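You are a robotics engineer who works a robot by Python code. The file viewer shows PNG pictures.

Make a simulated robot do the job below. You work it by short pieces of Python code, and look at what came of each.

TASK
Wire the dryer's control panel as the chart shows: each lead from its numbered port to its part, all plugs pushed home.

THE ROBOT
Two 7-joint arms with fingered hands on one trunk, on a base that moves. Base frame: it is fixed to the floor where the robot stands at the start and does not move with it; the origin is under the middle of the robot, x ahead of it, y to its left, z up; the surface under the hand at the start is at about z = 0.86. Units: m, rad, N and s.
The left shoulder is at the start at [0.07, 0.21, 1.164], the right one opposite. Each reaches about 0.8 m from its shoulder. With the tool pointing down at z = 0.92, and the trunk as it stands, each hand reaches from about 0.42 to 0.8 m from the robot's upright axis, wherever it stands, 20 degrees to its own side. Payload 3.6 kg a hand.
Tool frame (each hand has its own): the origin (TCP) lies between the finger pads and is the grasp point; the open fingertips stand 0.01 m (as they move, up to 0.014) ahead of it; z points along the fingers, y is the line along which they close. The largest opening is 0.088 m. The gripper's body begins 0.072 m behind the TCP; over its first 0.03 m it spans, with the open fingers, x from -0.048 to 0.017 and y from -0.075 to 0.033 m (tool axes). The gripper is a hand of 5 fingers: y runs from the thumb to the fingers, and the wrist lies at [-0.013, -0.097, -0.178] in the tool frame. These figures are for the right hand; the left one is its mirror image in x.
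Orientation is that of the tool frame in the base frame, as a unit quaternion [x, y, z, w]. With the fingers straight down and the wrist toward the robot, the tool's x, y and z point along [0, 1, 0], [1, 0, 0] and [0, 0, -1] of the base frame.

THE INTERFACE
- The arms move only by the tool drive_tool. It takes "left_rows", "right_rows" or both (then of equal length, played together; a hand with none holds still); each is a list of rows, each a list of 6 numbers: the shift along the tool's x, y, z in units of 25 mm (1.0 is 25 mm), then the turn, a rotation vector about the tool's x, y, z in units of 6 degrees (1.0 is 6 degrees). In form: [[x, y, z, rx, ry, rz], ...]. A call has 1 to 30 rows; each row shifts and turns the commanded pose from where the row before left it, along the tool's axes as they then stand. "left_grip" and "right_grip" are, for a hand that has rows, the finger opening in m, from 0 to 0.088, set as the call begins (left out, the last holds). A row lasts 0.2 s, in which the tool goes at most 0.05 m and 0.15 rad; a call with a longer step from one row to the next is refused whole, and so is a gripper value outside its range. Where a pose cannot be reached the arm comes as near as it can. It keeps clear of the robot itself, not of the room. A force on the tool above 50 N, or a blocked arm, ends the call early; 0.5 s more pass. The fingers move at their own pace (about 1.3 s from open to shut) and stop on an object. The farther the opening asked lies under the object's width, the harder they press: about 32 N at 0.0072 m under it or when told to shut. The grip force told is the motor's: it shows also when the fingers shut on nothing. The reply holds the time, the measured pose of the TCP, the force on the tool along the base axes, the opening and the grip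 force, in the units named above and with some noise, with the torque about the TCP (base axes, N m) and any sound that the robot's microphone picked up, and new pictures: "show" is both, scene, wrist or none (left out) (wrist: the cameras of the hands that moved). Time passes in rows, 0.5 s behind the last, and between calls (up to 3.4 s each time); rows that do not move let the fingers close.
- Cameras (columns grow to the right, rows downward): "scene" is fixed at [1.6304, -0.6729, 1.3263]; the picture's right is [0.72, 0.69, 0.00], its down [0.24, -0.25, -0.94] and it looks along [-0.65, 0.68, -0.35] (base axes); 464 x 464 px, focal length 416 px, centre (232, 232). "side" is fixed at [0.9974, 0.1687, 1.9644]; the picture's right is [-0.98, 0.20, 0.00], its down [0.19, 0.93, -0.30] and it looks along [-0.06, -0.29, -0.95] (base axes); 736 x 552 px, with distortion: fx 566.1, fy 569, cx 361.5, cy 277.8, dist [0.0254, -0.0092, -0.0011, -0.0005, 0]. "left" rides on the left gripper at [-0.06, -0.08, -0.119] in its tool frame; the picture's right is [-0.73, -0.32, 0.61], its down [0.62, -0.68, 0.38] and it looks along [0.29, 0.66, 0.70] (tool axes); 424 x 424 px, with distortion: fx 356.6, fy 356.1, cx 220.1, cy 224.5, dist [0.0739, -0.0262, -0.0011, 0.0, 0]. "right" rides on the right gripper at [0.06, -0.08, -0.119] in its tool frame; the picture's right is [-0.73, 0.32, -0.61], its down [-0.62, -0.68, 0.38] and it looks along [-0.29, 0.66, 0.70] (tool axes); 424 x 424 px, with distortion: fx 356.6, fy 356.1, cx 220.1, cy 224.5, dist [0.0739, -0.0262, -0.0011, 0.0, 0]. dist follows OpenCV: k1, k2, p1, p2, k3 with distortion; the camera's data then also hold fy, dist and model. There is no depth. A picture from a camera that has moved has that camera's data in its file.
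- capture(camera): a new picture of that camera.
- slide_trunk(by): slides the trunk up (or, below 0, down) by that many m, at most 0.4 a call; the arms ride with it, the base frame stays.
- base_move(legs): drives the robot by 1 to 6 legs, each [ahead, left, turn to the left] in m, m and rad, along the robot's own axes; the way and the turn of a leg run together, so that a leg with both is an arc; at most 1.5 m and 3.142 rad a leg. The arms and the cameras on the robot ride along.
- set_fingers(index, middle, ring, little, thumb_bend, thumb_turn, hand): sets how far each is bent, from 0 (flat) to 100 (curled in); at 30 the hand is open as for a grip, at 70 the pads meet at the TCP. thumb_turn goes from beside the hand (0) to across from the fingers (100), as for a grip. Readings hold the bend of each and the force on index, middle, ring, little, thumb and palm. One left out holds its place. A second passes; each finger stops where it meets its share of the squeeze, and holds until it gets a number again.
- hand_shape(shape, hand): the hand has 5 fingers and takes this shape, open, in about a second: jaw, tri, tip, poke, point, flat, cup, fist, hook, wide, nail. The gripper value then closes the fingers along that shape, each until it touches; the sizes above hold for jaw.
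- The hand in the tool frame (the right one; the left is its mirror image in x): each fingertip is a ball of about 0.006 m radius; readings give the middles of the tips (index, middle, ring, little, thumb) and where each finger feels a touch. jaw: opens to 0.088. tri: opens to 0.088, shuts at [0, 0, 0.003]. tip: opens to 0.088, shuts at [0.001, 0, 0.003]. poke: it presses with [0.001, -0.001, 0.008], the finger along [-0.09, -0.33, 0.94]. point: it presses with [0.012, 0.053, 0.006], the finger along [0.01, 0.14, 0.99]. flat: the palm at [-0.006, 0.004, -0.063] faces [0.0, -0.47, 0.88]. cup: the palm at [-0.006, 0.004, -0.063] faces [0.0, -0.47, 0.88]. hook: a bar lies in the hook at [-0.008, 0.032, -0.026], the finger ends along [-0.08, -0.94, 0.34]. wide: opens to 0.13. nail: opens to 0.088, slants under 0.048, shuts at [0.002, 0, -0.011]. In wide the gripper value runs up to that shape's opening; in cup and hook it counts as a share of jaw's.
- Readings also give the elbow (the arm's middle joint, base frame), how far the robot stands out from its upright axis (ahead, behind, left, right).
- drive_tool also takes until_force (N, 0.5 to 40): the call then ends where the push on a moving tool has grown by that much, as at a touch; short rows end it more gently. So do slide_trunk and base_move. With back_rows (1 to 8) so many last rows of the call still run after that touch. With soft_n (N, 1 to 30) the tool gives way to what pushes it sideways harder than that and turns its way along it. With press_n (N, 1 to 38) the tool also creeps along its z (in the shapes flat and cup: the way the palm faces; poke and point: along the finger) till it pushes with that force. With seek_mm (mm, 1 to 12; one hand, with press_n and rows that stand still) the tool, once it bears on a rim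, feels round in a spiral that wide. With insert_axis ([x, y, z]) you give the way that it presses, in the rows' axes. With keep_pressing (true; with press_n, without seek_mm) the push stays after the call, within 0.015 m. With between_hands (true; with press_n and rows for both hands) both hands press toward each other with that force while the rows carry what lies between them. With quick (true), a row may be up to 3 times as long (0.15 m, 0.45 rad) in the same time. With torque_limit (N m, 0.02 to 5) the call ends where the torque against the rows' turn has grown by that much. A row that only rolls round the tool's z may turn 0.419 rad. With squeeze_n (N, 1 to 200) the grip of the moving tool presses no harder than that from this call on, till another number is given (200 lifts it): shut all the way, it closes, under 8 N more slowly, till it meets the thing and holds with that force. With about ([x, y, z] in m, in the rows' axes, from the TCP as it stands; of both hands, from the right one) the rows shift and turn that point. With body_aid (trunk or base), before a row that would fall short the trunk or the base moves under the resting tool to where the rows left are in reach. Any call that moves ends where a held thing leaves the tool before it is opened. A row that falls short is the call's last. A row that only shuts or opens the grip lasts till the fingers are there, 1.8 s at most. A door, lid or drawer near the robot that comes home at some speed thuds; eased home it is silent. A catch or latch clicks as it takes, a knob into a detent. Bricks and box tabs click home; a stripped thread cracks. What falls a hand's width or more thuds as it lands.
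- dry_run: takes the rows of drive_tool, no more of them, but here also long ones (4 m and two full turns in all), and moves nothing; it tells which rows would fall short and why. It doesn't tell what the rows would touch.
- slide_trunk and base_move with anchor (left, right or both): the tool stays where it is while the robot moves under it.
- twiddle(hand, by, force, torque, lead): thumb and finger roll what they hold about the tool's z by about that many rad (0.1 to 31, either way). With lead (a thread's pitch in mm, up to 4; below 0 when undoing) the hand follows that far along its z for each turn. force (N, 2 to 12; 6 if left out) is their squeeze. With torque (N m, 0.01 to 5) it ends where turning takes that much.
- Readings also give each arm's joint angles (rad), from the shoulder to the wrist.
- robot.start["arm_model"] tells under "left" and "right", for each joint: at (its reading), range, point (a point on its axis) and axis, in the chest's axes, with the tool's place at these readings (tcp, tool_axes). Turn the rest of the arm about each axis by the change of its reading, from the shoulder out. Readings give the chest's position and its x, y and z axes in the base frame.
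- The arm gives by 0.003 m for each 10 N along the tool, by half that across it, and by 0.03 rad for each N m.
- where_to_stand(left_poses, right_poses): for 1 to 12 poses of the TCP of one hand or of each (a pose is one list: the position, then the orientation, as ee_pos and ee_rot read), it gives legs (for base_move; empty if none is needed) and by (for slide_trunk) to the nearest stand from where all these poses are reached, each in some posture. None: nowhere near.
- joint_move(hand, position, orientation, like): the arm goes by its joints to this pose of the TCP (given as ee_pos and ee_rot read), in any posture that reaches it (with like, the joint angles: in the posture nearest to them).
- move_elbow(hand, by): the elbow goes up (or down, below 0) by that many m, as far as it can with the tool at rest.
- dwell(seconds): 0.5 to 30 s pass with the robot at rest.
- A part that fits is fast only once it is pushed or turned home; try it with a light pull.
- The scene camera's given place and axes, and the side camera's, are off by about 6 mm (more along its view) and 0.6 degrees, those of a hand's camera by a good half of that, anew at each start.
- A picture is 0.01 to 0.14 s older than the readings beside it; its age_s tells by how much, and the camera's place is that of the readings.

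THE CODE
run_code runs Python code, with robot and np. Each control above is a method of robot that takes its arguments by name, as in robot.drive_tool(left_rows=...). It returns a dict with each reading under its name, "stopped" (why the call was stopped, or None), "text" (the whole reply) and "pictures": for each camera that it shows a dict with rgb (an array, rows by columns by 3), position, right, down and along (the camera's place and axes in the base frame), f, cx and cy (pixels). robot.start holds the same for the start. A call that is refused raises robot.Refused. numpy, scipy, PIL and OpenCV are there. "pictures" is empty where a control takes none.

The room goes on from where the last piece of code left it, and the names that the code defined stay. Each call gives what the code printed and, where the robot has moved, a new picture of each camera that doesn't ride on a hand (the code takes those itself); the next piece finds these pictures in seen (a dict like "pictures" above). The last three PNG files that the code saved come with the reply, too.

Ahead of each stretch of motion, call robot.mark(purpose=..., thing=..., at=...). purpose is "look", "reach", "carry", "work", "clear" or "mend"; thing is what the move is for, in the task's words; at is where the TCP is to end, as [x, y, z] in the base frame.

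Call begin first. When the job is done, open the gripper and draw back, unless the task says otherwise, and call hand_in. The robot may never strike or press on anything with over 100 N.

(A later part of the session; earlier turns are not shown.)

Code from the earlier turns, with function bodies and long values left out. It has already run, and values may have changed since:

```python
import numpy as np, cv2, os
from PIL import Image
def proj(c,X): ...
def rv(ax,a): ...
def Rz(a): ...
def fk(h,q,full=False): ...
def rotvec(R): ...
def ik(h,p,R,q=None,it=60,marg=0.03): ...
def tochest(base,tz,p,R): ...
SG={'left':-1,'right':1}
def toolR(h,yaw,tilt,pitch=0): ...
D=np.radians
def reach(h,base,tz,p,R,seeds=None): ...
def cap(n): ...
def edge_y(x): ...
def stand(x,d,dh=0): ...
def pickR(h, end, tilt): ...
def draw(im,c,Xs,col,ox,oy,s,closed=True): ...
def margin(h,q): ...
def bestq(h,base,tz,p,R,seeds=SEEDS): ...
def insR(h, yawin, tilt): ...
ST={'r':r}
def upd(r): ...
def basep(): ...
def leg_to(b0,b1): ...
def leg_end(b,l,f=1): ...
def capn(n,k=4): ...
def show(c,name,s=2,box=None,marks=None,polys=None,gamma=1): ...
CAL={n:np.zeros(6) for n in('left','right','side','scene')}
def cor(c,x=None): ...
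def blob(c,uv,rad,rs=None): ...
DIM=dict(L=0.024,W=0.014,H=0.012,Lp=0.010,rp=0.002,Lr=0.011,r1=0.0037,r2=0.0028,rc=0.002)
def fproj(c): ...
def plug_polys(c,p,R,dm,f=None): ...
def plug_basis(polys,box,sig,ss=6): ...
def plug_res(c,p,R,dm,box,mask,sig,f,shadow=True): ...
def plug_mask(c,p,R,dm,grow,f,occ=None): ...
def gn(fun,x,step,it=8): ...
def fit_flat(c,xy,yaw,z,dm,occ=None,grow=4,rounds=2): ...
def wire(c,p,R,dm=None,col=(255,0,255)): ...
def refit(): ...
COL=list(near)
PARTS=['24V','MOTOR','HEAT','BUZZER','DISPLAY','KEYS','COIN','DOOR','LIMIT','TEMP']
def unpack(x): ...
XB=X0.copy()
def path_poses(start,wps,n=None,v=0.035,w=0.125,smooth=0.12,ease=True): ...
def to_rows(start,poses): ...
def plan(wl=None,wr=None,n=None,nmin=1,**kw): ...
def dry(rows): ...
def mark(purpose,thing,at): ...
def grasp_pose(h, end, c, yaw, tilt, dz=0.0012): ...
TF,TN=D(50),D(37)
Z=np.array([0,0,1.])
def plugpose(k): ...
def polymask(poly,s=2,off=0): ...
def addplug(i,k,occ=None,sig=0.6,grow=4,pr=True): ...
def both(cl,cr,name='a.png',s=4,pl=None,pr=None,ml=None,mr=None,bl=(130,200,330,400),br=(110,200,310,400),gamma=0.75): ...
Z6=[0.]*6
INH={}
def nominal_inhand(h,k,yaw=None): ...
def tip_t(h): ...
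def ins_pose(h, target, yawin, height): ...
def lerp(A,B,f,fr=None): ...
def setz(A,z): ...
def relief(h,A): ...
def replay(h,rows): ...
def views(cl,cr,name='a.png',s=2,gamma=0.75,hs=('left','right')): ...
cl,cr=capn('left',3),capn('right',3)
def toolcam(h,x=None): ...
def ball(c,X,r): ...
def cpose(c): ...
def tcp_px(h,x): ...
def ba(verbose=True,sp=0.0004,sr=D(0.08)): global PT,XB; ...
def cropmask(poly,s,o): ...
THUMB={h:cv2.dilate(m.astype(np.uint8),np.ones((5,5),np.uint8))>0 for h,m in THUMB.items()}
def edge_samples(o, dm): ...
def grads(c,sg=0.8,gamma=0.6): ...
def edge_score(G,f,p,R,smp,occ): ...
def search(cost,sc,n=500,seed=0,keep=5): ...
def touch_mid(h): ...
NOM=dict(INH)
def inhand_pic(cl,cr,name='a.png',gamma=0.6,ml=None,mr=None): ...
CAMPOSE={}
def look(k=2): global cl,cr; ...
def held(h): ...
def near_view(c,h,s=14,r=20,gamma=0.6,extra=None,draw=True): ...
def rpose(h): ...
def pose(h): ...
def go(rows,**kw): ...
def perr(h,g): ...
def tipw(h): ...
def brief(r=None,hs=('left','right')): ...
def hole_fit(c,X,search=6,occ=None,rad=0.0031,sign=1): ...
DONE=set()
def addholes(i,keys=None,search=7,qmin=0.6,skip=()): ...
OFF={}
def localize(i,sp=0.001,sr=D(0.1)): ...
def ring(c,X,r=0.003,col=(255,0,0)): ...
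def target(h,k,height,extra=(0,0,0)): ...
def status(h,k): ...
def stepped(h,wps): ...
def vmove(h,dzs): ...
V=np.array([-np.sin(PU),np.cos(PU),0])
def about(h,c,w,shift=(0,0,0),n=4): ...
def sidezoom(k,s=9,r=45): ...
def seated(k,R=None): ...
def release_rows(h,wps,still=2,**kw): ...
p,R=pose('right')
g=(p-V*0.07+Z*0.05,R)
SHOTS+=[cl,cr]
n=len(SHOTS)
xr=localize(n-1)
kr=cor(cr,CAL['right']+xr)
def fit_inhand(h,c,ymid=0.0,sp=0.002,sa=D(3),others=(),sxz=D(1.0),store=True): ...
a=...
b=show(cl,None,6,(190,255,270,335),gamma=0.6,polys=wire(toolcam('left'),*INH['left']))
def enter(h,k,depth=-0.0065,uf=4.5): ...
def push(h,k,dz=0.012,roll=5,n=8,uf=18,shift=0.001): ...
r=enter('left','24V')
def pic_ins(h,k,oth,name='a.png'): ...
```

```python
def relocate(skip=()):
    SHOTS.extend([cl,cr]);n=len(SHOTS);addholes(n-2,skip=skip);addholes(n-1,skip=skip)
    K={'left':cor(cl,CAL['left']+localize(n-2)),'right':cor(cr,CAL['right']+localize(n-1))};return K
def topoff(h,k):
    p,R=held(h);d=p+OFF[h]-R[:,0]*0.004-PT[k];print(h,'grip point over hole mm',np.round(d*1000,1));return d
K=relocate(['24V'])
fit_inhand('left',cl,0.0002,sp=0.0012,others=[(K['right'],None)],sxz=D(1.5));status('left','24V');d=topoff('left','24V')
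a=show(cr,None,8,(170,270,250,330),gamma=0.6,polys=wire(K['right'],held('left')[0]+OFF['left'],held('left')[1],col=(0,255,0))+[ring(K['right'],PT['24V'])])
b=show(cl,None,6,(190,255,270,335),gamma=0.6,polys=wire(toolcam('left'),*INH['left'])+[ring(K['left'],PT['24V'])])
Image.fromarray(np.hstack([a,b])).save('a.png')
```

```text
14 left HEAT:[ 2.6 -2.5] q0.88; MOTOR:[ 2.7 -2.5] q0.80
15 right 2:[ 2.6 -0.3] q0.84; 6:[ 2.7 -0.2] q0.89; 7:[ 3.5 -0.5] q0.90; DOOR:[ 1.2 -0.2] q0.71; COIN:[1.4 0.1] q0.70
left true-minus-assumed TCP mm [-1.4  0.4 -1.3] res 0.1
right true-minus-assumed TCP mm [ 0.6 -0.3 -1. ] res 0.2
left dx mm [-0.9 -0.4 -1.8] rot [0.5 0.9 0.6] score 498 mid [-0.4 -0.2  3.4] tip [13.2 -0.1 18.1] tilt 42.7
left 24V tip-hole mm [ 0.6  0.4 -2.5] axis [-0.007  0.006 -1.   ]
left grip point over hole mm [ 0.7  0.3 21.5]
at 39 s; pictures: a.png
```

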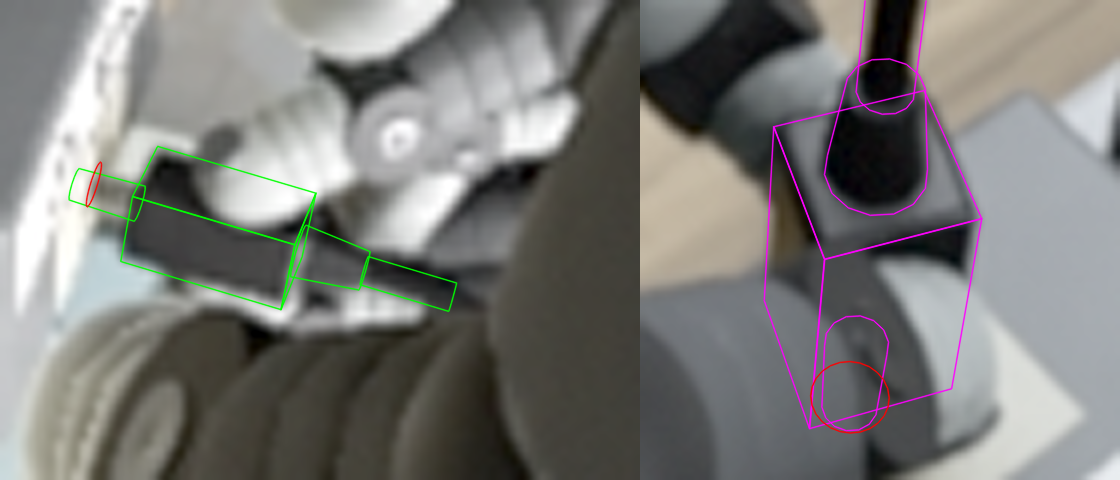

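```python
def push(h,k,dz=0.014,roll=5,n=8,uf=17,shift=0.0008,out=0.0008,corr=(0,0,0)):
    R=pose(h)[1];y=R[:,1].copy();y[2]=0;y/=np.linalg.norm(y);w=np.cross(y,Z)*D(roll);l=-R[:,2].copy();l[2]=0;l/=np.linalg.norm(l)
    c=np.array(corr,float).copy();c[2]=0
    r=go(about(h,PT[k]-OFF[h],w,-Z*dz-y*shift+l*out-c,n),until_force=uf);brief(hs=[h]);print('tips',r[h+'_fingertips'][0],r[h+'_fingertips'][4]);return r
p0=pose('left')[0]
r=push('left','24V',dz=0.014,roll=4.5,corr=d*0.7);print((pose('left')[0]-p0)*1000)
pic_ins('left','24V','right')
```

```text
t 41.2 stopped: None | base [ 0.735 -0.62   1.272] 0.005
  left F [1.2, 0.8, 14.2] T [0.1, -0.1, 0.0] open 0.0095 grip 32.1 ff [26.9, 0.0, 0.0, 0.0, 27.6, 0.0] q [ 1.65  0.58 -2.1   1.46  1.82 -0.1   0.81]
   > left_touch: [[-0.0009, 0.0103, 0.0031], -, -, -, [-0.0041, -0.0008, 0.0002]]
tips [-0.0007, 0.0119, 0.003] [-0.0041, -0.004, -0.0001]
[-4.0386 -0.8617 -9.1786]
at 41 s; pictures: scene, side, a.png
```

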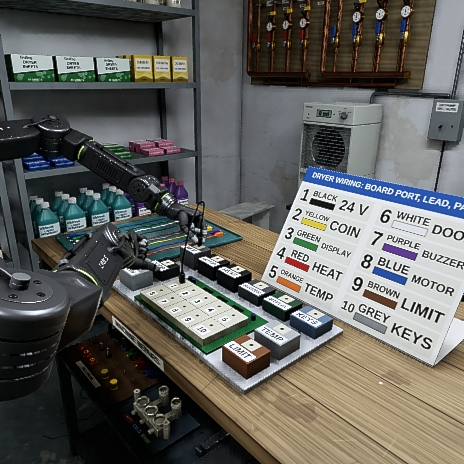

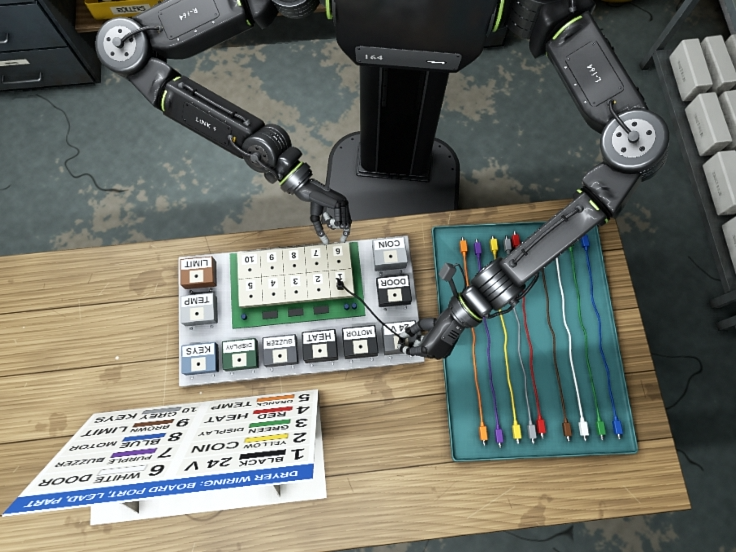

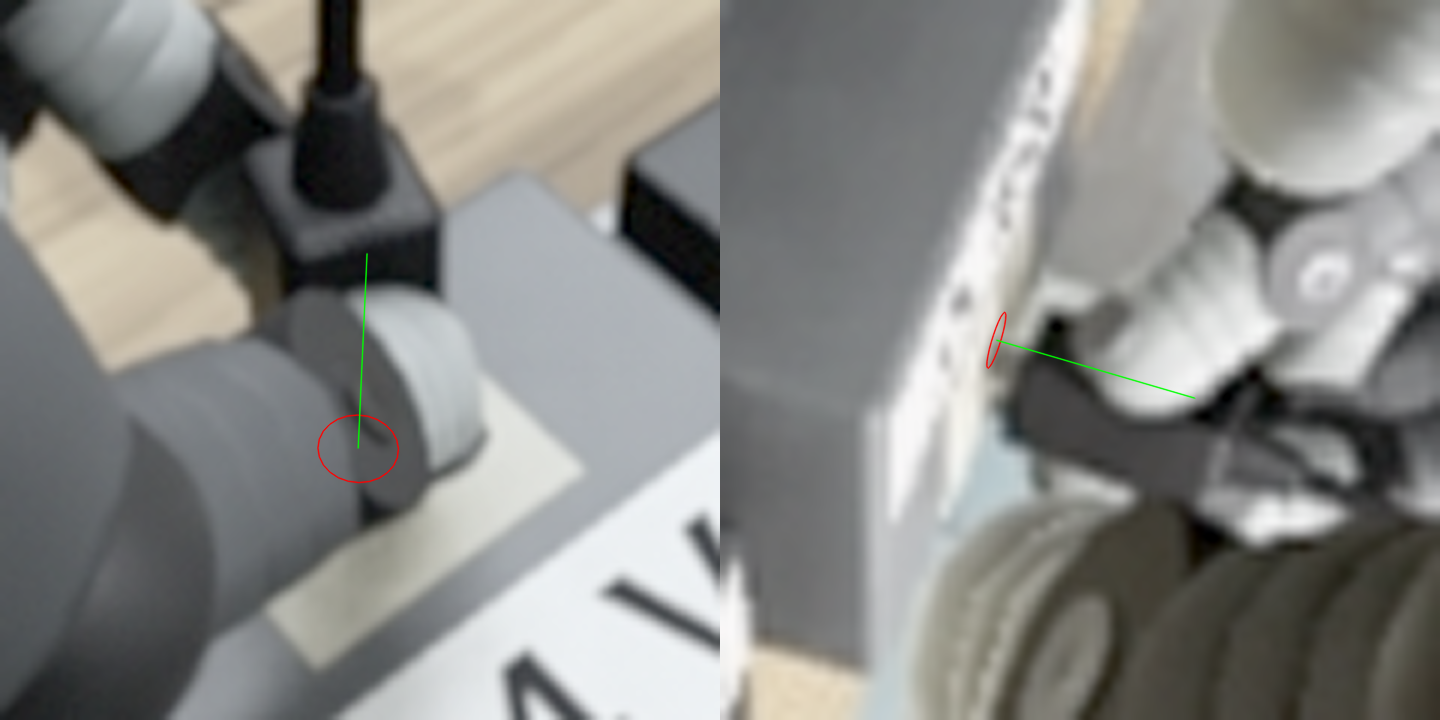

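```python
def fit_pivot(h,k,K,views,depth0=0.005,occ=None):
    # plug with its pin in hole k: lean (2), depth, spin
    Rw=held(h)[1];y=Rw[:,1].copy();y[2]=0;y/=np.linalg.norm(y);R0=np.c_[-Z,y,np.cross(-Z,y)]
    def P_(x):
        R=cv2.Rodrigues(np.array([x[0],x[1],0.]))[0]@Rz(x[3])@R0
        return PT[k]+np.r_[x[4:6],0]-R[:,0]*(DIM['L']/2+DIM['Lp']-depth0-x[2]),R
    p0,_=P_(np.zeros(6));ex=[(grads(K[n]),fproj(K[n]),edge_samples(R0.T@(K[n]['position']-p0),DIM),THUMB[n] if n==h else None,1 if n==h else 0.7) for n in views]
    sc=np.array([D(6),D(6),0.002,D(8),0.0004,0.0004])
    x,fv=search(lambda x:-sum(w*edge_score(G,f,*P_(x),s,o) for G,f,s,o,w in ex)+4*((x/sc)**2).sum(),sc,n=900,keep=5)
    p,R=P_(x);top=-R[:,0];ty=pose(h)[1][:,1].copy();ty[2]=0;ty/=np.linalg.norm(ty);l=-pose(h)[1][:,2].copy();l[2]=0;l-=ty*(l@ty);l/=np.linalg.norm(l)
    print(f'lean to index {np.degrees(top@ty):.1f} deg, toward wrist {np.degrees(top@l):.1f} deg, depth {(depth0+x[2])*1000:.1f} mm, spin {np.degrees(x[3]):.0f}, score {-fv:.0f}')
    ims=[]
    for n in views:
        u,v=np.round(proj(K[n],p)).astype(int);s=6 if n==h else 10;rr=270//s;u=min(max(u,rr),424-rr);v=min(max(v,rr),424-rr)
        ims.append(show(K[n],None,s,(u-rr,v-rr,u+rr,v+rr),gamma=0.55,polys=wire(K[n],p,R)+[ring(K[n],PT[k])]))
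    Image.fromarray(np.hstack(ims)).save('a.png');return p,R
K=relocate(['24V']);pp,RR=fit_pivot('left','24V',K,['left','right'])
```

```text
16 left HEAT:[-2.   1.3] q0.86; MOTOR:[-2.   0.9] q0.90
17 right 2:[-0.2  2.4] q0.86; 6:[0.1 2.6] q0.89; 7:[0.2 3. ] q0.89; DOOR:[-0.5  1.8] q0.72; COIN:[-0.3  2. ] q0.73
left true-minus-assumed TCP mm [ 0.7 -0.6  0.7] res 0.2
right true-minus-assumed TCP mm [-0.8 -1.  -0.2] res 0.3
lean to index 6.6 deg, toward wrist -0.3 deg, depth 5.1 mm, spin 3, score 423
at 41 s; pictures: a.png
```

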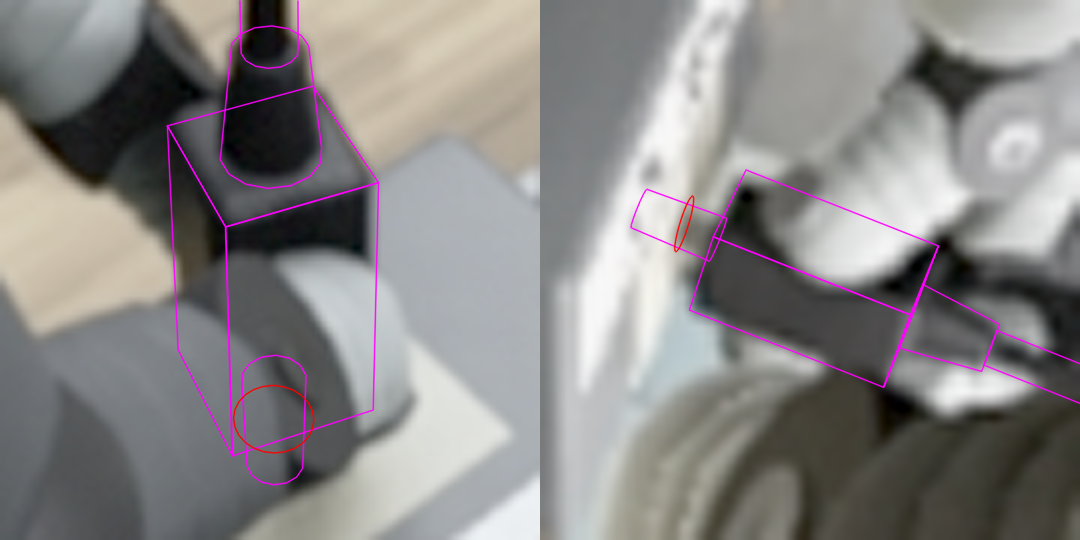

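```python
r=push('left','24V',dz=0.001,roll=6.5,n=5,uf=10,shift=0.001,out=0)
K=relocate(['24V']);pp,RR=fit_pivot('left','24V',K,['left','right'],depth0=0.008)
```

```text
t 42.8 stopped: None | base [ 0.736 -0.62   1.272] 0.007
  left F [2.2, 0.8, 9.1] T [0.08, -0.04, 0.02] open 0.0095 grip 32.3 ff [26.6, 0.0, 0.0, 0.0, 25.1, 0.0] q [ 1.78  0.5  -2.38  1.52  2.02  0.2   0.7 ]
   > left_touch: [[-0.0004, 0.0113, 0.0029], -, -, -, [-0.0036, -0.0013, -0.0002]]
   > heard: snap
tips [-0.0006, 0.0137, 0.0031] [-0.0025, -0.0031, -0.0006]
18 left HEAT:[-0.3  0.1] q0.84; MOTOR:[-0.8  0.2] q0.90
19 right 2:[-0.3  2.4] q0.84; 6:[-0.   2.6] q0.90; 7:[0.  3.1] q0.89; DOOR:[-0.6  1.8] q0.70; COIN:[-0.5  2.1] q0.72
left true-minus-assumed TCP mm [ 0.4 -0.2 -0. ] res 0.2
right true-minus-assumed TCP mm [-0.9 -1.1 -0.1] res 0.3
lean to index 1.2 deg, toward wrist 1.6 deg, depth 8.7 mm, spin 1, score 581
at 43 s; pictures: scene, side, a.png
```

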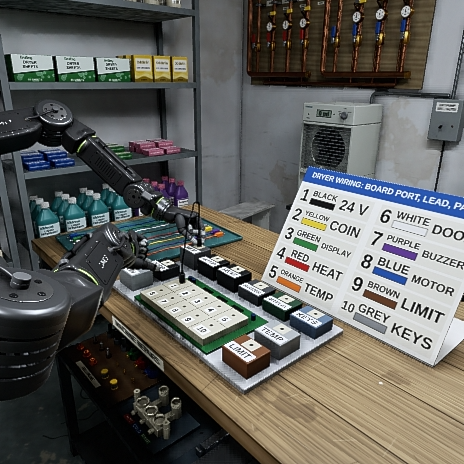

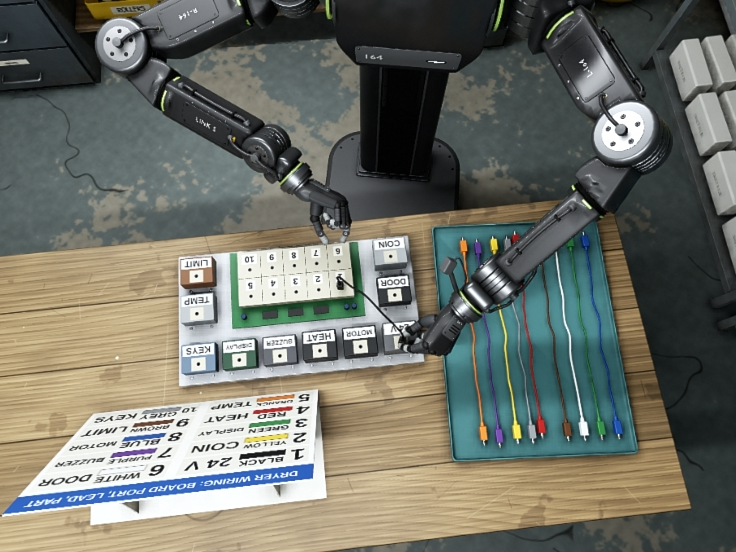

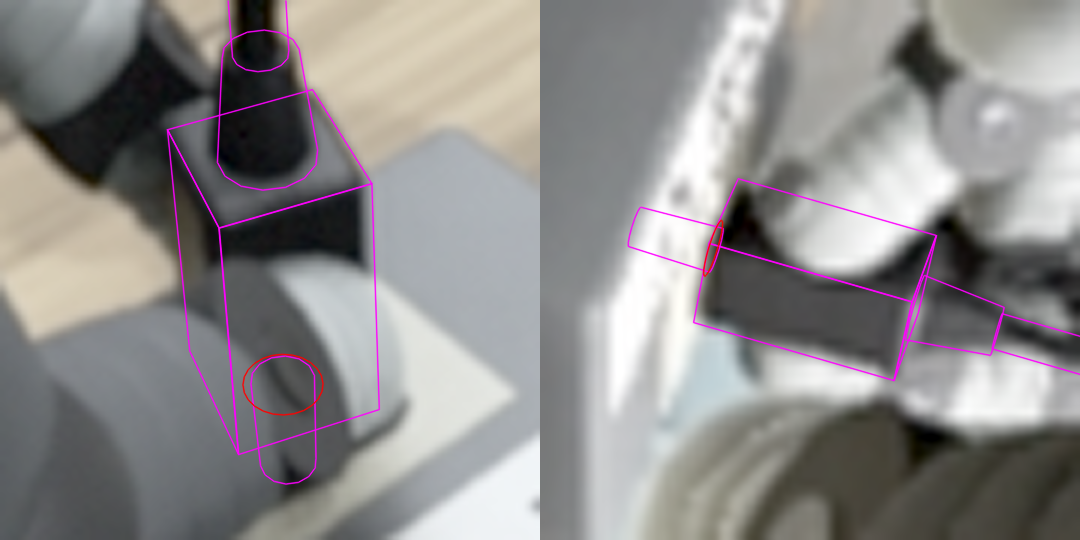

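```python
def pull(h,k,roll=7,target_f=-2.5):
    r=ST['r'];f=r[h+'_wrist_force'][2];y=pose(h)[1][:,1].copy();y[2]=0;y/=np.linalg.norm(y)
    r=go(about(h,PT[k]+Z*0.012,-np.cross(y,Z)*D(roll),Z*(f-target_f)*0.00082+y*0.0012,6),until_force=float(max(f,0)+5));brief(hs=[h]);print('tips',r[h+'_fingertips'][0],r[h+'_fingertips'][4]);return r
mark('work','black lead',pose('left')[0]+Z*0.006)
r=pull('left','24V')
K=relocate(['24V']);pp,RR=fit_pivot('left','24V',K,['left','right'],depth0=0.009)
```

```text
t 44.6 stopped: None | base [ 0.737 -0.618  1.272] 0.007
  left F [2.4, -2.2, -3.7] T [-0.05, 0.03, 0.02] open 0.0094 grip 32.1 ff [22.7, 0.0, 0.0, 0.0, 23.3, 0.1] q [ 1.7   0.56 -2.17  1.48  1.93 -0.08  0.75]
   > left_touch: [[0.0005, 0.0097, 0.0031], -, -, -, [0.0011, -0.0021, 0.0006]]
tips [-0.0006, 0.0115, 0.0032] [0.0023, -0.0057, 0.0007]
20 left HEAT:[-1.1  1. ] q0.86; MOTOR:[-1.8  1.1] q0.87
21 right 2:[ 0.5 -1. ] q0.87; 6:[ 0.8 -1.3] q0.91; 7:[ 0.9 -1.3] q0.90; DOOR:[ 0.2 -1. ] q0.71; COIN:[ 0.4 -1.2] q0.73
left true-minus-assumed TCP mm [ 0.9 -0.3  0.4] res 0.3
right true-minus-assumed TCP mm [ 0.5  0.5 -0.2] res 0.2
lean to index -2.7 deg, toward wrist 2.7 deg, depth 8.5 mm, spin -8, score 650
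at 45 s; pictures: scene, side, a.png
```

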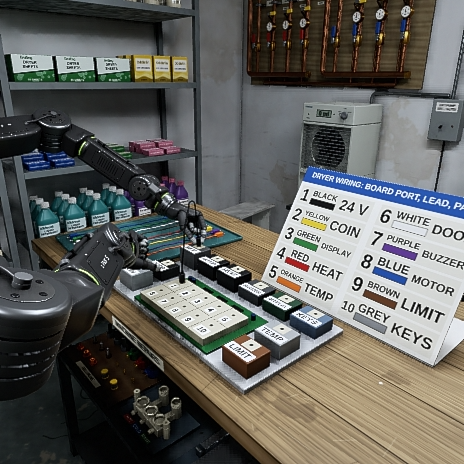

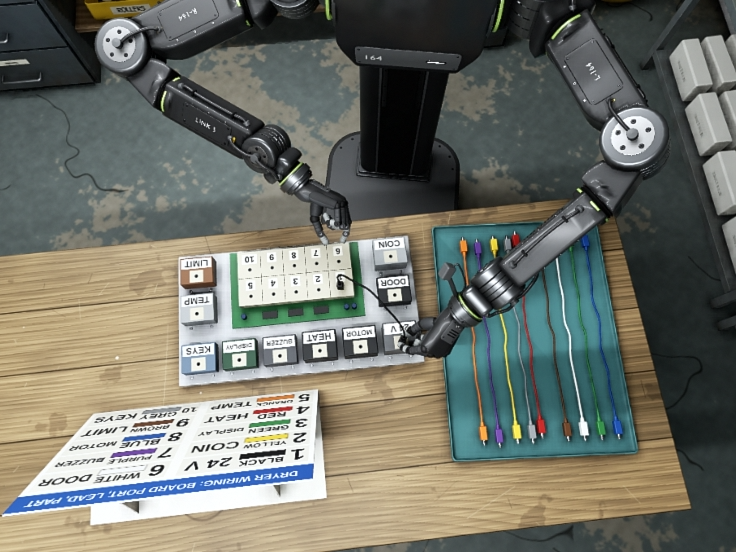

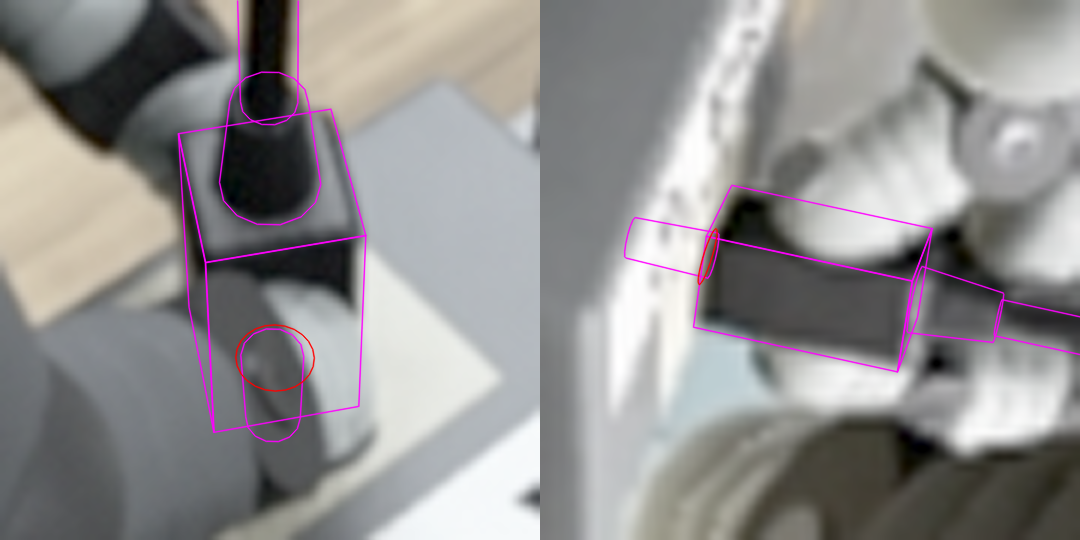

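```python
def hand_caps(h,op=0.0):
    o=op/2;C_=[]
    def ch(ptsr,tag):
        for (a,ra),(b,rb) in zip(ptsr[:-1],ptsr[1:]): C_.append((np.array(a,float),np.array(b,float),(ra+rb)/2,tag))
    ch([((0.001,0.010+o,0.003),.0065),((0.002,0.020+o*.8,-0.008),.007),((0.005,0.030+o*.6,-0.026),.0075),((0.009,0.022,-0.064),.009)],'index')
    ch([((0,-0.011-o,0.002),.0075),((0.001,-0.022-o*.8,-0.012),.008),((0.003,-0.033-o*.4,-0.038),.010),((0.003,-0.030,-0.070),.015)],'thumb')
    for x,dz in((-0.008,0),(-0.023,-0.003),(-0.036,-0.010)):
        ch([((x*1.05,0.022,-0.064+dz),.008),((x,0.017,-0.027+dz),.007),((x,-0.002,-0.029+dz),.0065),((x*0.9,-0.003,-0.048+dz),.006)],'curl')
    for x in(0.005,-0.013,-0.034): ch([((x,0.014,-0.070),.014),((-0.013+(x+0.013)*0.6,-0.040,-0.105),.018)],'palm')
    ch([((-0.013,-0.054,-0.120),.026),((-0.013,-0.064,-0.134),.028)],'flange')
    ch([((0.056,-0.092,-0.124),.012),((0.068,-0.084,-0.135),.012)],'cam');ch([((0.06,-0.088,-0.13),.005),((0.012,-0.066,-0.136),.005)],'cam')
    if h=='left':
        m=np.array([-1,1,1]);C_=[(a*m,b*m,r_,t) for a,b,r_,t in C_]
    return C_
def arm_caps(h,q,base,tz,tool=None,op=0.0):
    p,R,ps,axs=fk(h,q,True);Rb=Rz(base[2]);c=np.array([base[0],base[1],1.1637+tz])+Rb@np.array([0.005,0,0])
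    ps=ps@Rb.T+c;axs=axs@Rb.T;p=Rb@p+c;R=Rb@R
    if tool is not None: ps[3:]+=tool[0]-p;p,R=tool
    out=[(p+R@a,p+R@b,r_,t) for a,b,r_,t in hand_caps(h,op)]
    out+=[(ps[5]-axs[5]*0.012,ps[5]+axs[5]*0.012,0.038,'wrist'),(ps[5],ps[6],0.028,'wrist'),(ps[5],ps[4],0.032,'fore'),(ps[4],ps[3],0.036,'fore'),(ps[3]-axs[3]*0.02,ps[3]+axs[3]*0.02,0.05,'elbow'),(ps[3],ps[1],0.042,'upper')]
    return out
def cap_polys(c,caps,col=(255,0,255)):
    f=fproj(c);out=[];t=np.linspace(0,2*np.pi,16,endpoint=False)
    for a,b,r_,tg in caps:
        pp=[]
        for X in(a,b):
            d=(X-c['position'])@c['along'];pp.append(f(X[None])[0]+np.c_[np.cos(t),np.sin(t)]*r_*c['f']/d)
        q=np.vstack(pp);q=q[cv2.convexHull(q.astype(np.float32),returnPoints=False).ravel()];out.append((np.vstack([q,q[:1]]),col))
    return out
def now_caps(h,op=0.0): b,tz=basep();return arm_caps(h,np.array(ST['r'][h+'_joint angles']),b,tz,pose(h),op)
from scipy.optimize import brentq
def arch(A,B,Lc=0.332,n=45):
    a=A+Z*0.031;b=B+Z*0.031;t=np.linspace(0,1,200)[:,None]
    cv_=lambda k:(1-t)**3*a+3*(1-t)**2*t*(a+Z*k)+3*(1-t)*t**2*(b+Z*k)+t**3*b
    k=brentq(lambda k:np.linalg.norm(np.diff(cv_(k),axis=0),axis=1).sum()-Lc,0,0.5);P_=cv_(k)
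    s=np.r_[0,np.cumsum(np.linalg.norm(np.diff(P_,axis=0),axis=1))];return np.array([np.interp(np.linspace(0,s[-1],n),s,P_[:,i]) for i in range(3)]).T
CHART={'black':('1','24V'),'yellow':('2','COIN'),'green':('3','DISPLAY'),'red':('4','HEAT'),'orange':('5','TEMP'),'white':('6','DOOR'),'purple':('7','BUZZER'),'blue':('8','MOTOR'),'brown':('9','LIMIT'),'grey':('10','KEYS')}
ARCH={k:arch(PT[a],PT[b]) for k,(a,b) in CHART.items()}
print({k:round(v[:,2].max(),3) for k,v in ARCH.items()})
cs=capn('side',3);cc=capn('scene',3);caps=now_caps('left')+now_caps('right',0.01)
show(cs,'a.png',4,(200,130,580,380),polys=cap_polys(cor(cs),caps)+[(proj(cor(cs),ARCH['black']),(255,0,0))],gamma=0.6)
show(cc,'b.png',6,(50,160,260,300),polys=cap_polys(cor(cc),caps)+[(proj(cor(cc),ARCH['black']),(255,0,0))],gamma=0.6)
```

```text
{'black': np.float64(1.065), 'yellow': np.float64(1.064), 'green': np.float64(1.051), 'red': np.float64(1.065), 'orange': np.float64(1.076), 'white': np.float64(1.066), 'purple': np.float64(1.039), 'blue': np.float64(1.038), 'brown': np.float64(1.062), 'grey': np.float64(1.035)}
at 45 s; pictures: a.png, b.png
```

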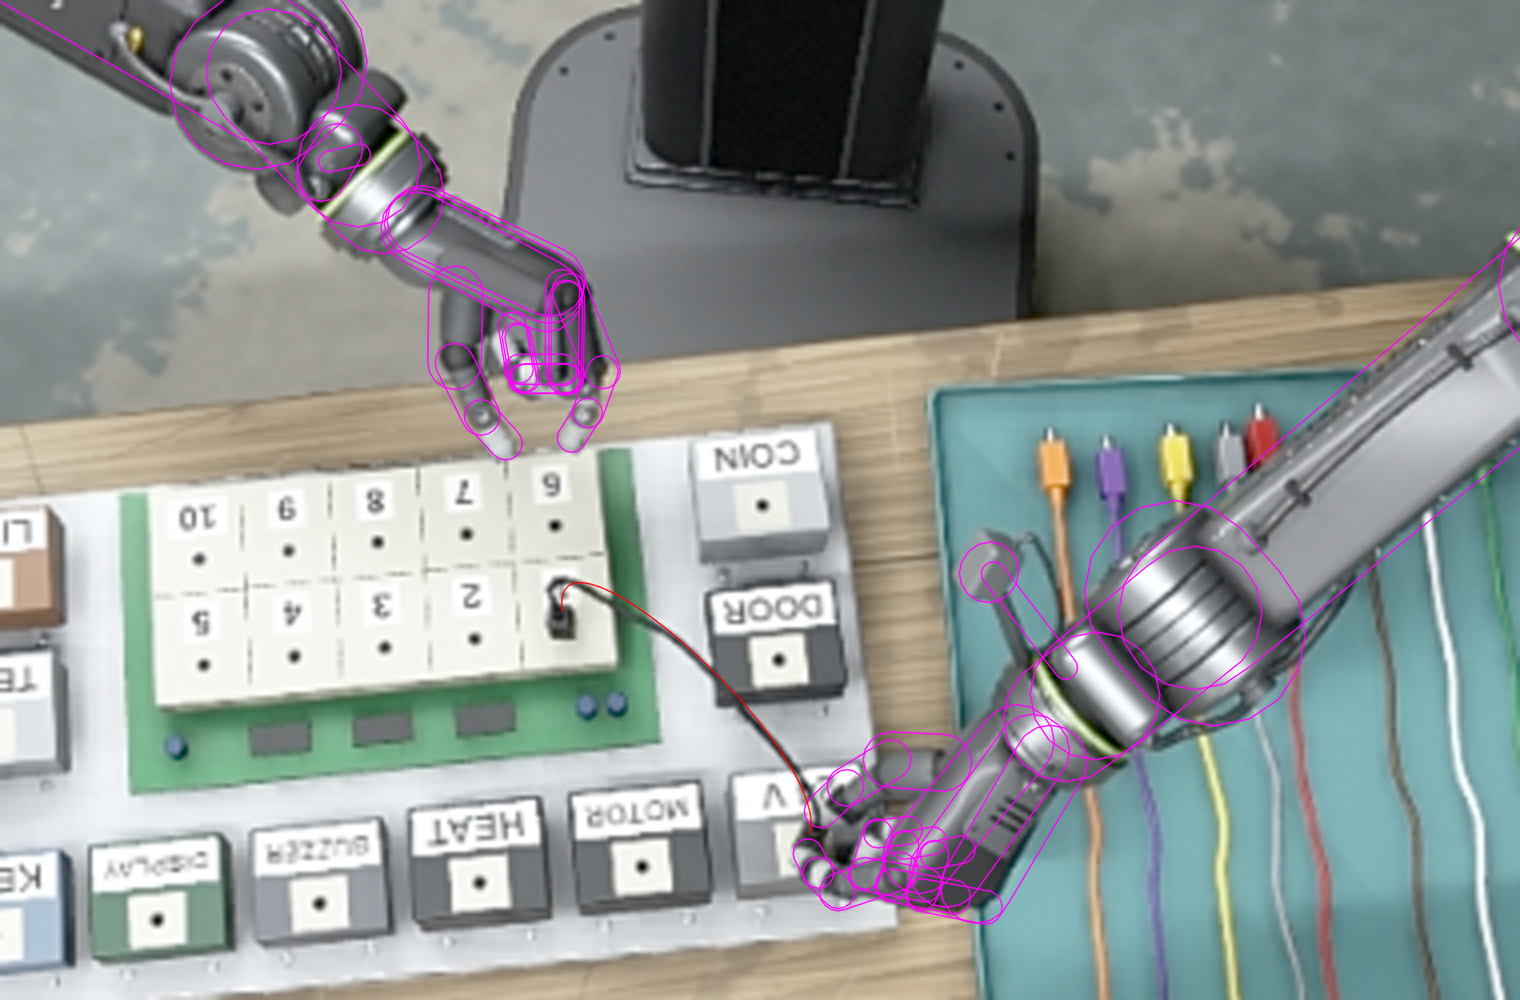

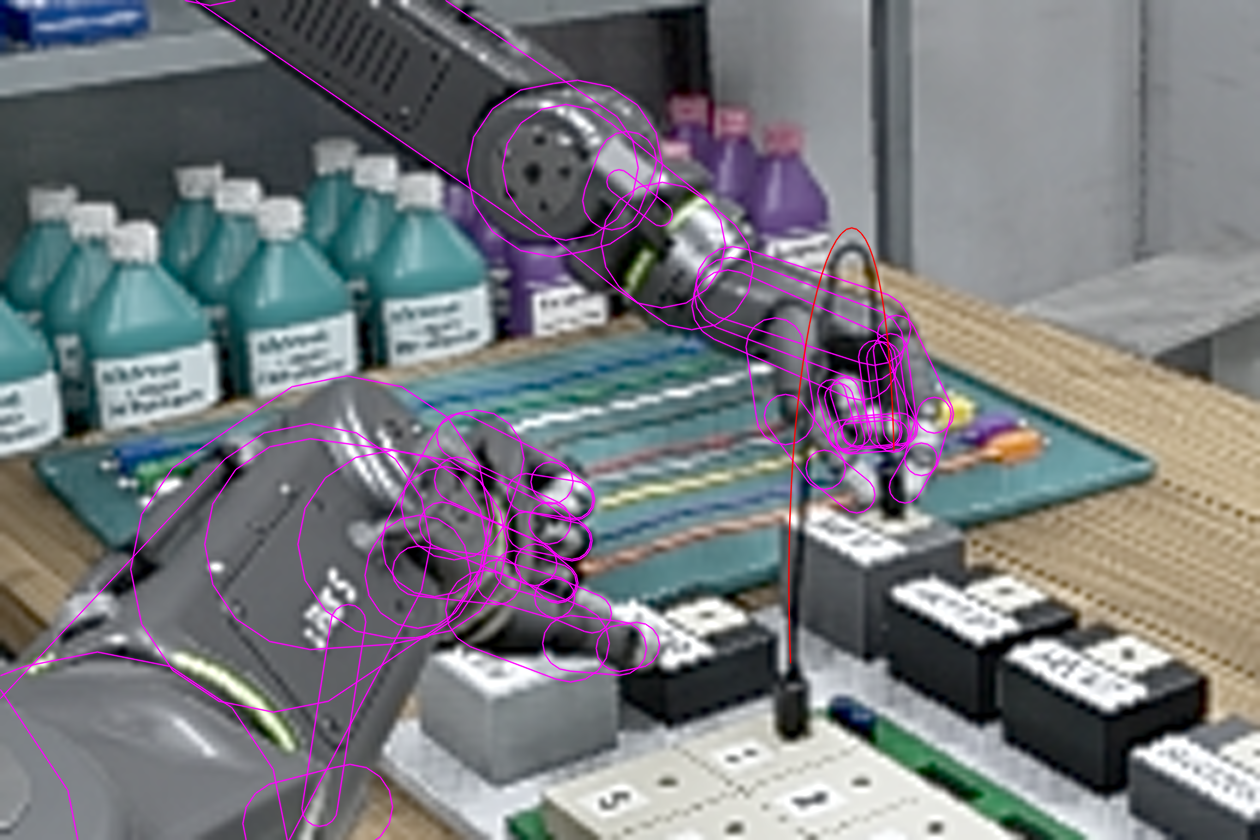

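```python
PU=float(XB[26]);U=np.array([np.cos(PU),np.sin(PU),0]);V=np.array([-np.sin(PU),np.cos(PU),0]);O8=np.r_[PT['8'][:2],0]
ARCH={k:arch(PT[a],PT[b],0.322) for k,(a,b) in CHART.items()}
def uvz(X): X=np.asarray(X)-O8;return np.stack([X@U,X@V,X[...,2]],-1)
BOX=[]
for k in PARTS:
    c=uvz(PT[k]);BOX.append((k,np.array([c[0]-0.032,c[1]-0.040,0.8]),np.array([c[0]+0.032,c[1]+0.014,c[2]])))
BOX.append(('board',np.array([-0.112,-0.038,0.8]),np.array([0.112,0.076,0.894])));BOX.append(('plate',np.array([-0.237,-0.055,0.8]),np.array([0.237,0.207,0.873])))
BOX.append(('table',np.array([-0.69,-0.105,0.8]),np.array([1.0,0.52,0.864])))
CH0=uvz(np.array([1.0575,0.039,0.861]));CH1=uvz(np.array([1.072,0.19,1.123]))
def sample_caps(caps,ds=0.008):
    Pp=[];Rr=[];Tg=[]
    for a,b,r_,t in caps:
        n=max(2,int(np.linalg.norm(b-a)/max(ds,r_*0.5))+2);Pp.append(np.linspace(a,b,n));Rr+=[r_]*n;Tg+=[t]*n
    return np.vstack(Pp),np.array(Rr),np.array(Tg)
def static_clear(S_,skip=()):
    Pp,Rr,Tg=S_;Q=uvz(Pp);best=(9,'','')
    for k,lo,hi in BOX:
        if k in skip:continue
        d=np.linalg.norm(np.maximum(0,np.maximum(lo-Q,Q-hi)),axis=1)-Rr;i=d.argmin()
        if d[i]<best[0]:best=(d[i],k,Tg[i])
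    e=(CH1-CH0)[1:];Lc=np.linalg.norm(e);e/=Lc;w=Q[:,1:]-CH0[1:];s=np.clip(w@e,0,Lc)
    d=np.sqrt(np.linalg.norm(w-np.outer(s,e),axis=1)**2+np.maximum(0,CH0[0]-Q[:,0])**2)-Rr;i=d.argmin()
    if d[i]<best[0]:best=(d[i],'chart',Tg[i])
    return best
def plug_pts(k): return PT[k]+np.outer([0.004,0.010,0.016,0.023,0.0285],Z),np.array([0.0072,0.0072,0.0072,0.0038,0.003])
def lead_clear(S_,col):
    Pp,Rr,Tg=S_;rig=9
    for k in CHART[col]:
        q,r_=plug_pts(k);rig=min(rig,(np.linalg.norm(Pp[:,None]-q[None],axis=2)-Rr[:,None]-r_[None]).min())
    A=ARCH[col];d=(np.linalg.norm(Pp[:,None]-A[None],axis=2)-Rr[:,None]).min(0)-0.002
    s=np.linspace(0,0.322,len(A));root=np.minimum(s,0.322-s)
    return rig,d.min(),(np.maximum(0,0.004-d)/(root+0.02)).max()
def nom_ins(h,k,typ,yawin,pushed):
    phi=D(54) if typ=='I' else -D(41);R=toolR(h,PU+np.pi/2+SG[h]*D(yawin),phi)
    p=PT[k]+Z*(0.014 if not pushed else 0.0105)-R@np.array([0,0,0.003])
    if pushed:
        y=R[:,1];Q=cv2.Rodrigues(np.cross(y,Z)*D(10))[0];p=PT[k]+Q@(p-PT[k]);R=Q@R
    return p,R
def hand_only(h,g,op=0.0):
    p,R=g;m=SG[h];caps=[(p+R@a,p+R@b,r_,t) for a,b,r_,t in hand_caps(h,op)];w=p+R@np.array([-0.013*m,-0.097,-0.178])
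    return caps+[(w,w+1e-4,0.044,'wrist')]
GEO={}
for col,ks in CHART.items():
    if col=='black':continue
    for k in ks:
        for h in('left','right'):
            for typ,yaws in(('I',range(30,150,15)),('L',range(-45,91,15))):
                for yi in yaws:
                    S_=sample_caps(hand_only(h,nom_ins(h,k,typ,yi,0),0.006)+hand_only(h,nom_ins(h,k,typ,yi,1)))
                    own=k if k in PARTS else 'board'
                    GEO[k,h,typ,yi]=(static_clear(S_,(own,)),{c:lead_clear(S_,c) for c in CHART})
def rep(k,h,typ):
    for (k2,h2,t2,yi),(st,lc) in GEO.items():
        if (k2,h2,t2)==(k,h,typ):
            print(f' {k} {h[0]}{typ} {yi:4d} st {st[0]*1000:3.0f} {st[1]:7s}',' '.join(f"{CHART[c][0]}:{'R%.0f/'%(v[0]*1000) if v[0]<0.003 else ''}{v[2]:.2f}" for c,v in lc.items() if v[0]<0.003 or v[2]>0.03))
for a in[('MOTOR','left','L'),('MOTOR','right','L'),('HEAT','left','L'),('HEAT','right','L'),('BUZZER','right','L'),('3','left','I'),('8','right','I'),('8','left','I')]: rep(*a)
```

```text
MOTOR lL  -45 st   4 24V     2:0.28 6:0.24 8:R-6/0.00
 MOTOR lL  -30 st   3 24V     2:0.40 6:0.21 8:R-6/0.00
 MOTOR lL  -15 st   3 24V     1:R-7/0.62 2:0.13 6:0.34 8:R-6/0.00
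 MOTOR lL    0 st   3 24V     1:R-8/0.76 6:0.05 8:R-6/0.00
 MOTOR lL   15 st   3 24V     1:R-1/0.42 6:0.04 8:R-6/0.00
 MOTOR lL   30 st   7 24V     1:0.32 8:R-6/0.00
 MOTOR lL   45 st  12 24V     1:0.10 8:R-6/0.00
 MOTOR lL   60 st  10 24V     8:R-6/0.00
 MOTOR lL   75 st  11 24V     8:R-6/0.00
 MOTOR lL   90 st  12 24V     8:R-6/0.00
 MOTOR rL  -45 st  12 HEAT    1:0.31 2:0.18 6:0.30 8:R-6/0.00
 MOTOR rL  -30 st  11 HEAT    1:0.08 2:0.21 6:0.09 7:0.06 8:R-6/0.10
 MOTOR rL  -15 st  11 HEAT    2:0.05 4:R-1/0.47 7:0.25 8:R-6/0.23
 MOTOR rL    0 st  11 HEAT    3:0.24 4:R-1/0.58 7:0.13 8:R-6/0.05
 MOTOR rL   15 st  11 HEAT    3:0.27 4:0.35 7:0.11 8:R-6/0.06
 MOTOR rL   30 st  13 HEAT    3:0.19 4:0.27 7:0.18 8:R-6/0.00
 MOTOR rL   45 st  18 HEAT    3:0.06 4:0.07 8:R-6/0.00
 MOTOR rL   60 st  16 HEAT    8:R-6/0.00
 MOTOR rL   75 st  16 HEAT    8:R-6/0.00
 MOTOR rL   90 st -14 chart   8:R-6/0.00
 HEAT lL  -45 st  12 MOTOR   2:0.28 4:R-6/0.00 7:0.11 8:0.07
 HEAT lL  -30 st  11 MOTOR   1:0.21 2:0.25 4:R-6/0.00 6:0.29 7:0.06
 HEAT lL  -15 st  11 MOTOR   1:0.17 2:0.16 4:R-6/0.00 6:0.22 8:R-1/0.49
 HEAT lL    0 st  11 MOTOR   1:0.05 2:0.06 4:R-6/0.00 6:0.30 8:R-1/0.57
 HEAT lL   15 st  11 MOTOR   1:0.10 4:R-6/0.00 6:0.20 8:0.35
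 HEAT lL   30 st  13 MOTOR   1:0.19 4:R-6/0.00 8:0.20
 HEAT lL   45 st  18 MOTOR   1:0.14 4:R-6/0.00 8:0.09
 HEAT lL   60 st  16 MOTOR   1:0.04 4:R-6/0.00
 HEAT lL   75 st  16 MOTOR   4:R-6/0.00
 HEAT lL   90 st  17 MOTOR   4:R-6/0.00
 HEAT rL  -45 st  24 BUZZER  3:0.07 4:R-6/0.00 7:0.16 8:0.17
 HEAT rL  -30 st  23 BUZZER  3:0.30 4:R-6/0.14 7:0.05 8:0.03
 HEAT rL  -15 st  23 BUZZER  3:0.11 4:R-6/0.26 7:0.39 9:0.17
 HEAT rL    0 st  23 BUZZER  3:0.04 4:R-6/0.07 5:0.31 7:0.39 10:0.15
 HEAT rL   15 st  23 BUZZER  3:0.11 4:R-6/0.09 5:0.09 7:0.26 10:0.16
 HEAT rL   30 st  25 BUZZER  3:0.18 4:R-6/0.00 7:0.12 10:0.14
 HEAT rL   45 st  27 BUZZER  3:0.08 4:R-6/0.00 7:0.05
 HEAT rL   60 st  26 BUZZER  3:0.06 4:R-6/0.00
 HEAT rL   75 st  17 chart   4:R-6/0.00
 HEAT rL   90 st -14 chart   4:R-6/0.00
 BUZZER rL  -45 st  12 DISPLAY 4:0.27 7:R-6/0.10 9:0.30
 BUZZER rL  -30 st  11 DISPLAY 4:0.05 5:0.28 7:R-6/0.00 9:0.22 10:0.22
 BUZZER rL  -15 st  11 DISPLAY 3:R-1/0.48 5:0.14 7:R-6/0.00 9:0.07 10:0.21
 BUZZER rL    0 st  11 DISPLAY 3:R-1/0.58 5:0.33 7:R-6/0.00 10:0.11
 BUZZER rL   15 st  11 DISPLAY 3:0.34 5:0.32 7:R-6/0.00 10:0.12
 BUZZER rL   30 st  13 DISPLAY 3:0.26 7:R-6/0.00 10:0.20
 BUZZER rL   45 st  18 DISPLAY 3:0.09 7:R-6/0.00 10:0.06
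 BUZZER rL   60 st  16 DISPLAY 7:R-6/0.00
 BUZZER rL   75 st  11 chart   7:R-6/0.00
 BUZZER rL   90 st -20 chart   7:R-6/0.00
 3 lI   30 st  22 plate   3:R-6/0.04 4:R-5/0.48 8:R-4/0.28 9:0.31
 3 lI   45 st  22 plate   3:R-6/0.03 4:R-8/0.60 8:R-13/0.81 9:0.44
 3 lI   60 st  22 plate   3:R-6/0.02 4:R-3/0.28 8:R-3/0.40 9:0.37
 3 lI   75 st  22 plate   3:R-6/0.00 7:R2/0.00 8:0.20 9:0.18
 3 lI   90 st  22 plate   3:R-6/0.00 7:R-4/0.46 8:0.30
 3 lI  105 st  22 COIN    2:R-0/0.00 3:R-6/0.00 6:0.20 7:R2/0.38 8:R2/0.34
 3 lI  120 st  -6 COIN    2:R-8/0.39 3:R-6/0.00 6:0.35 7:0.43 8:R-2/0.48
 3 lI  135 st  -9 COIN    1:0.07 2:R-9/0.64 3:R-6/0.00 6:0.15 7:0.42 8:R-1/0.22
 8 rI   30 st  22 plate   7:R-5/0.48 8:R-6/0.04
 8 rI   45 st  22 plate   7:R-8/0.60 8:R-6/0.02
 8 rI   60 st  22 plate   7:R-3/0.28 8:R-6/0.00
 8 rI   75 st  22 plate   8:R-6/0.00
 8 rI   90 st  22 plate   8:R-6/0.00
 8 rI  105 st  22 plate   8:R-6/0.00 9:R-0/0.00
 8 rI  120 st  22 plate   8:R-6/0.00 9:R-8/0.29
 8 rI  135 st   1 LIMIT   8:R-6/0.00 9:R-9/0.64
 8 lI   30 st  22 plate   8:R-6/0.00 9:R-5/0.48
 8 lI   45 st  22 plate   8:R-6/0.00 9:R-8/0.60
 8 lI   60 st  22 plate   8:R-6/0.00 9:R-3/0.28
 8 lI   75 st  22 plate   8:R-6/0.00
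 8 lI   90 st  22 plate   8:R-6/0.00
 8 lI  105 st  22 plate   7:R-0/0.00 8:R-6/0.00
 8 lI  120 st  22 plate   7:R-8/0.29 8:R-6/0.00
 8 lI  135 st  -8 COIN    2:0.35 6:0.10 7:R-9/0.64 8:R-6/0.00
at 45 s; pictures: none, as the robot has not moved
```

```python
QREF={'far':np.array([1.2,0.37,-1.31,0.67,2.0,-0.47,-1.96]),'near':np.array([1.27,0.05,-1.6,0.95,2.24,-1.3,-0.72]),'L':np.array([1.7,0.56,-2.08,1.45,1.87,-0.23,0.8]),'I':np.array([1.15,1.0,-1.56,2.05,0.7,-0.28,-0.62])}
def solve(h,base,tz,g,ref,marg=0.08):
    pc,Rc=tochest(base,tz,*g);q,e=ik(h,pc,Rc,QREF[ref],it=50,marg=marg);return q,e
def lc_str(S_,skip=(),thr=0.03):
    o=[]
    for c in CHART:
        if c in skip:continue
        v=lead_clear(S_,c)
        if v[0]<0.003 or v[2]>thr:o.append(f"{CHART[c][0]}:{'R%.0f/'%(v[0]*1000) if v[0]<0.003 else ''}{v[1]*1000:.0f}")
    return ' '.join(o)
for col in COL[1:]:
    gs=lambda h,e:grasp_pose(h,e,PT[col+e],D(81 if e=='f' else 261),TF if e=='f' else TN)
    for A_,hf,hn,sg in(('A','left','right',-1),('B','right','left',1)):
        for dx,dh in((0.0,12),(0.08,12)) if A_=='A' else((-0.02,12),(-0.12,12)):
            b=stand(PT[col+'n'][0]+dx,0.33,D(sg*dh));q1,e1=solve(hf,b,0,gs(hf,'f'),'far');q2,e2=solve(hn,b,0,gs(hn,'n'),'near')
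            h,q,g=(hn,q2,gs(hn,'n')) if A_=='A' else (hf,q1,gs(hf,'f'))
            S_=sample_caps(arm_caps(h,q,b,0,g,0.01))
            if (A_=='A' and dx==0) or (A_=='B' and dx<-0.1) or col in('orange','purple'): print(col,CHART[col][0],A_,dx,f'e {e1:.3f} {e2:.3f} |',lc_str(S_,[col],0.001))
```

```text
orange 5 A 0.0 e 0.000 0.000 | 2:-24 6:-11
orange 5 A 0.08 e 0.000 0.000 | 2:-22 6:-12
orange 5 B -0.02 e 0.000 0.000 | 1:-18 2:-34 6:-28
orange 5 B -0.12 e 0.000 0.009 | 1:-7 2:-32 6:-28
purple 7 A 0.0 e 0.000 0.000 | 2:-23
purple 7 A 0.08 e 0.000 0.000 | 2:-25
purple 7 B -0.02 e 0.000 0.000 | 2:-27 6:-34
purple 7 B -0.12 e 0.000 0.013 | 2:-15 6:-10
yellow 2 A 0.0 e 0.000 0.000 | 
yellow 2 B -0.12 e 0.000 0.011 | 
grey 10 A 0.0 e 0.000 0.000 | 
grey 10 B -0.12 e 0.000 0.013 | 
red 4 A 0.0 e 0.000 0.000 | 
red 4 B -0.12 e 0.000 0.009 | 
brown 9 A 0.0 e 0.000 0.000 | 
brown 9 B -0.12 e 0.000 0.015 | 
white 6 A 0.0 e 0.000 0.000 | 
white 6 B -0.12 e 0.000 0.016 | 
green 3 A 0.0 e 0.000 0.000 | 
green 3 B -0.12 e 0.000 0.017 | 
blue 8 A 0.0 e 0.000 0.000 | 
blue 8 B -0.12 e 0.000 0.018 |
at 45 s; pictures: none, as the robot has not moved
```

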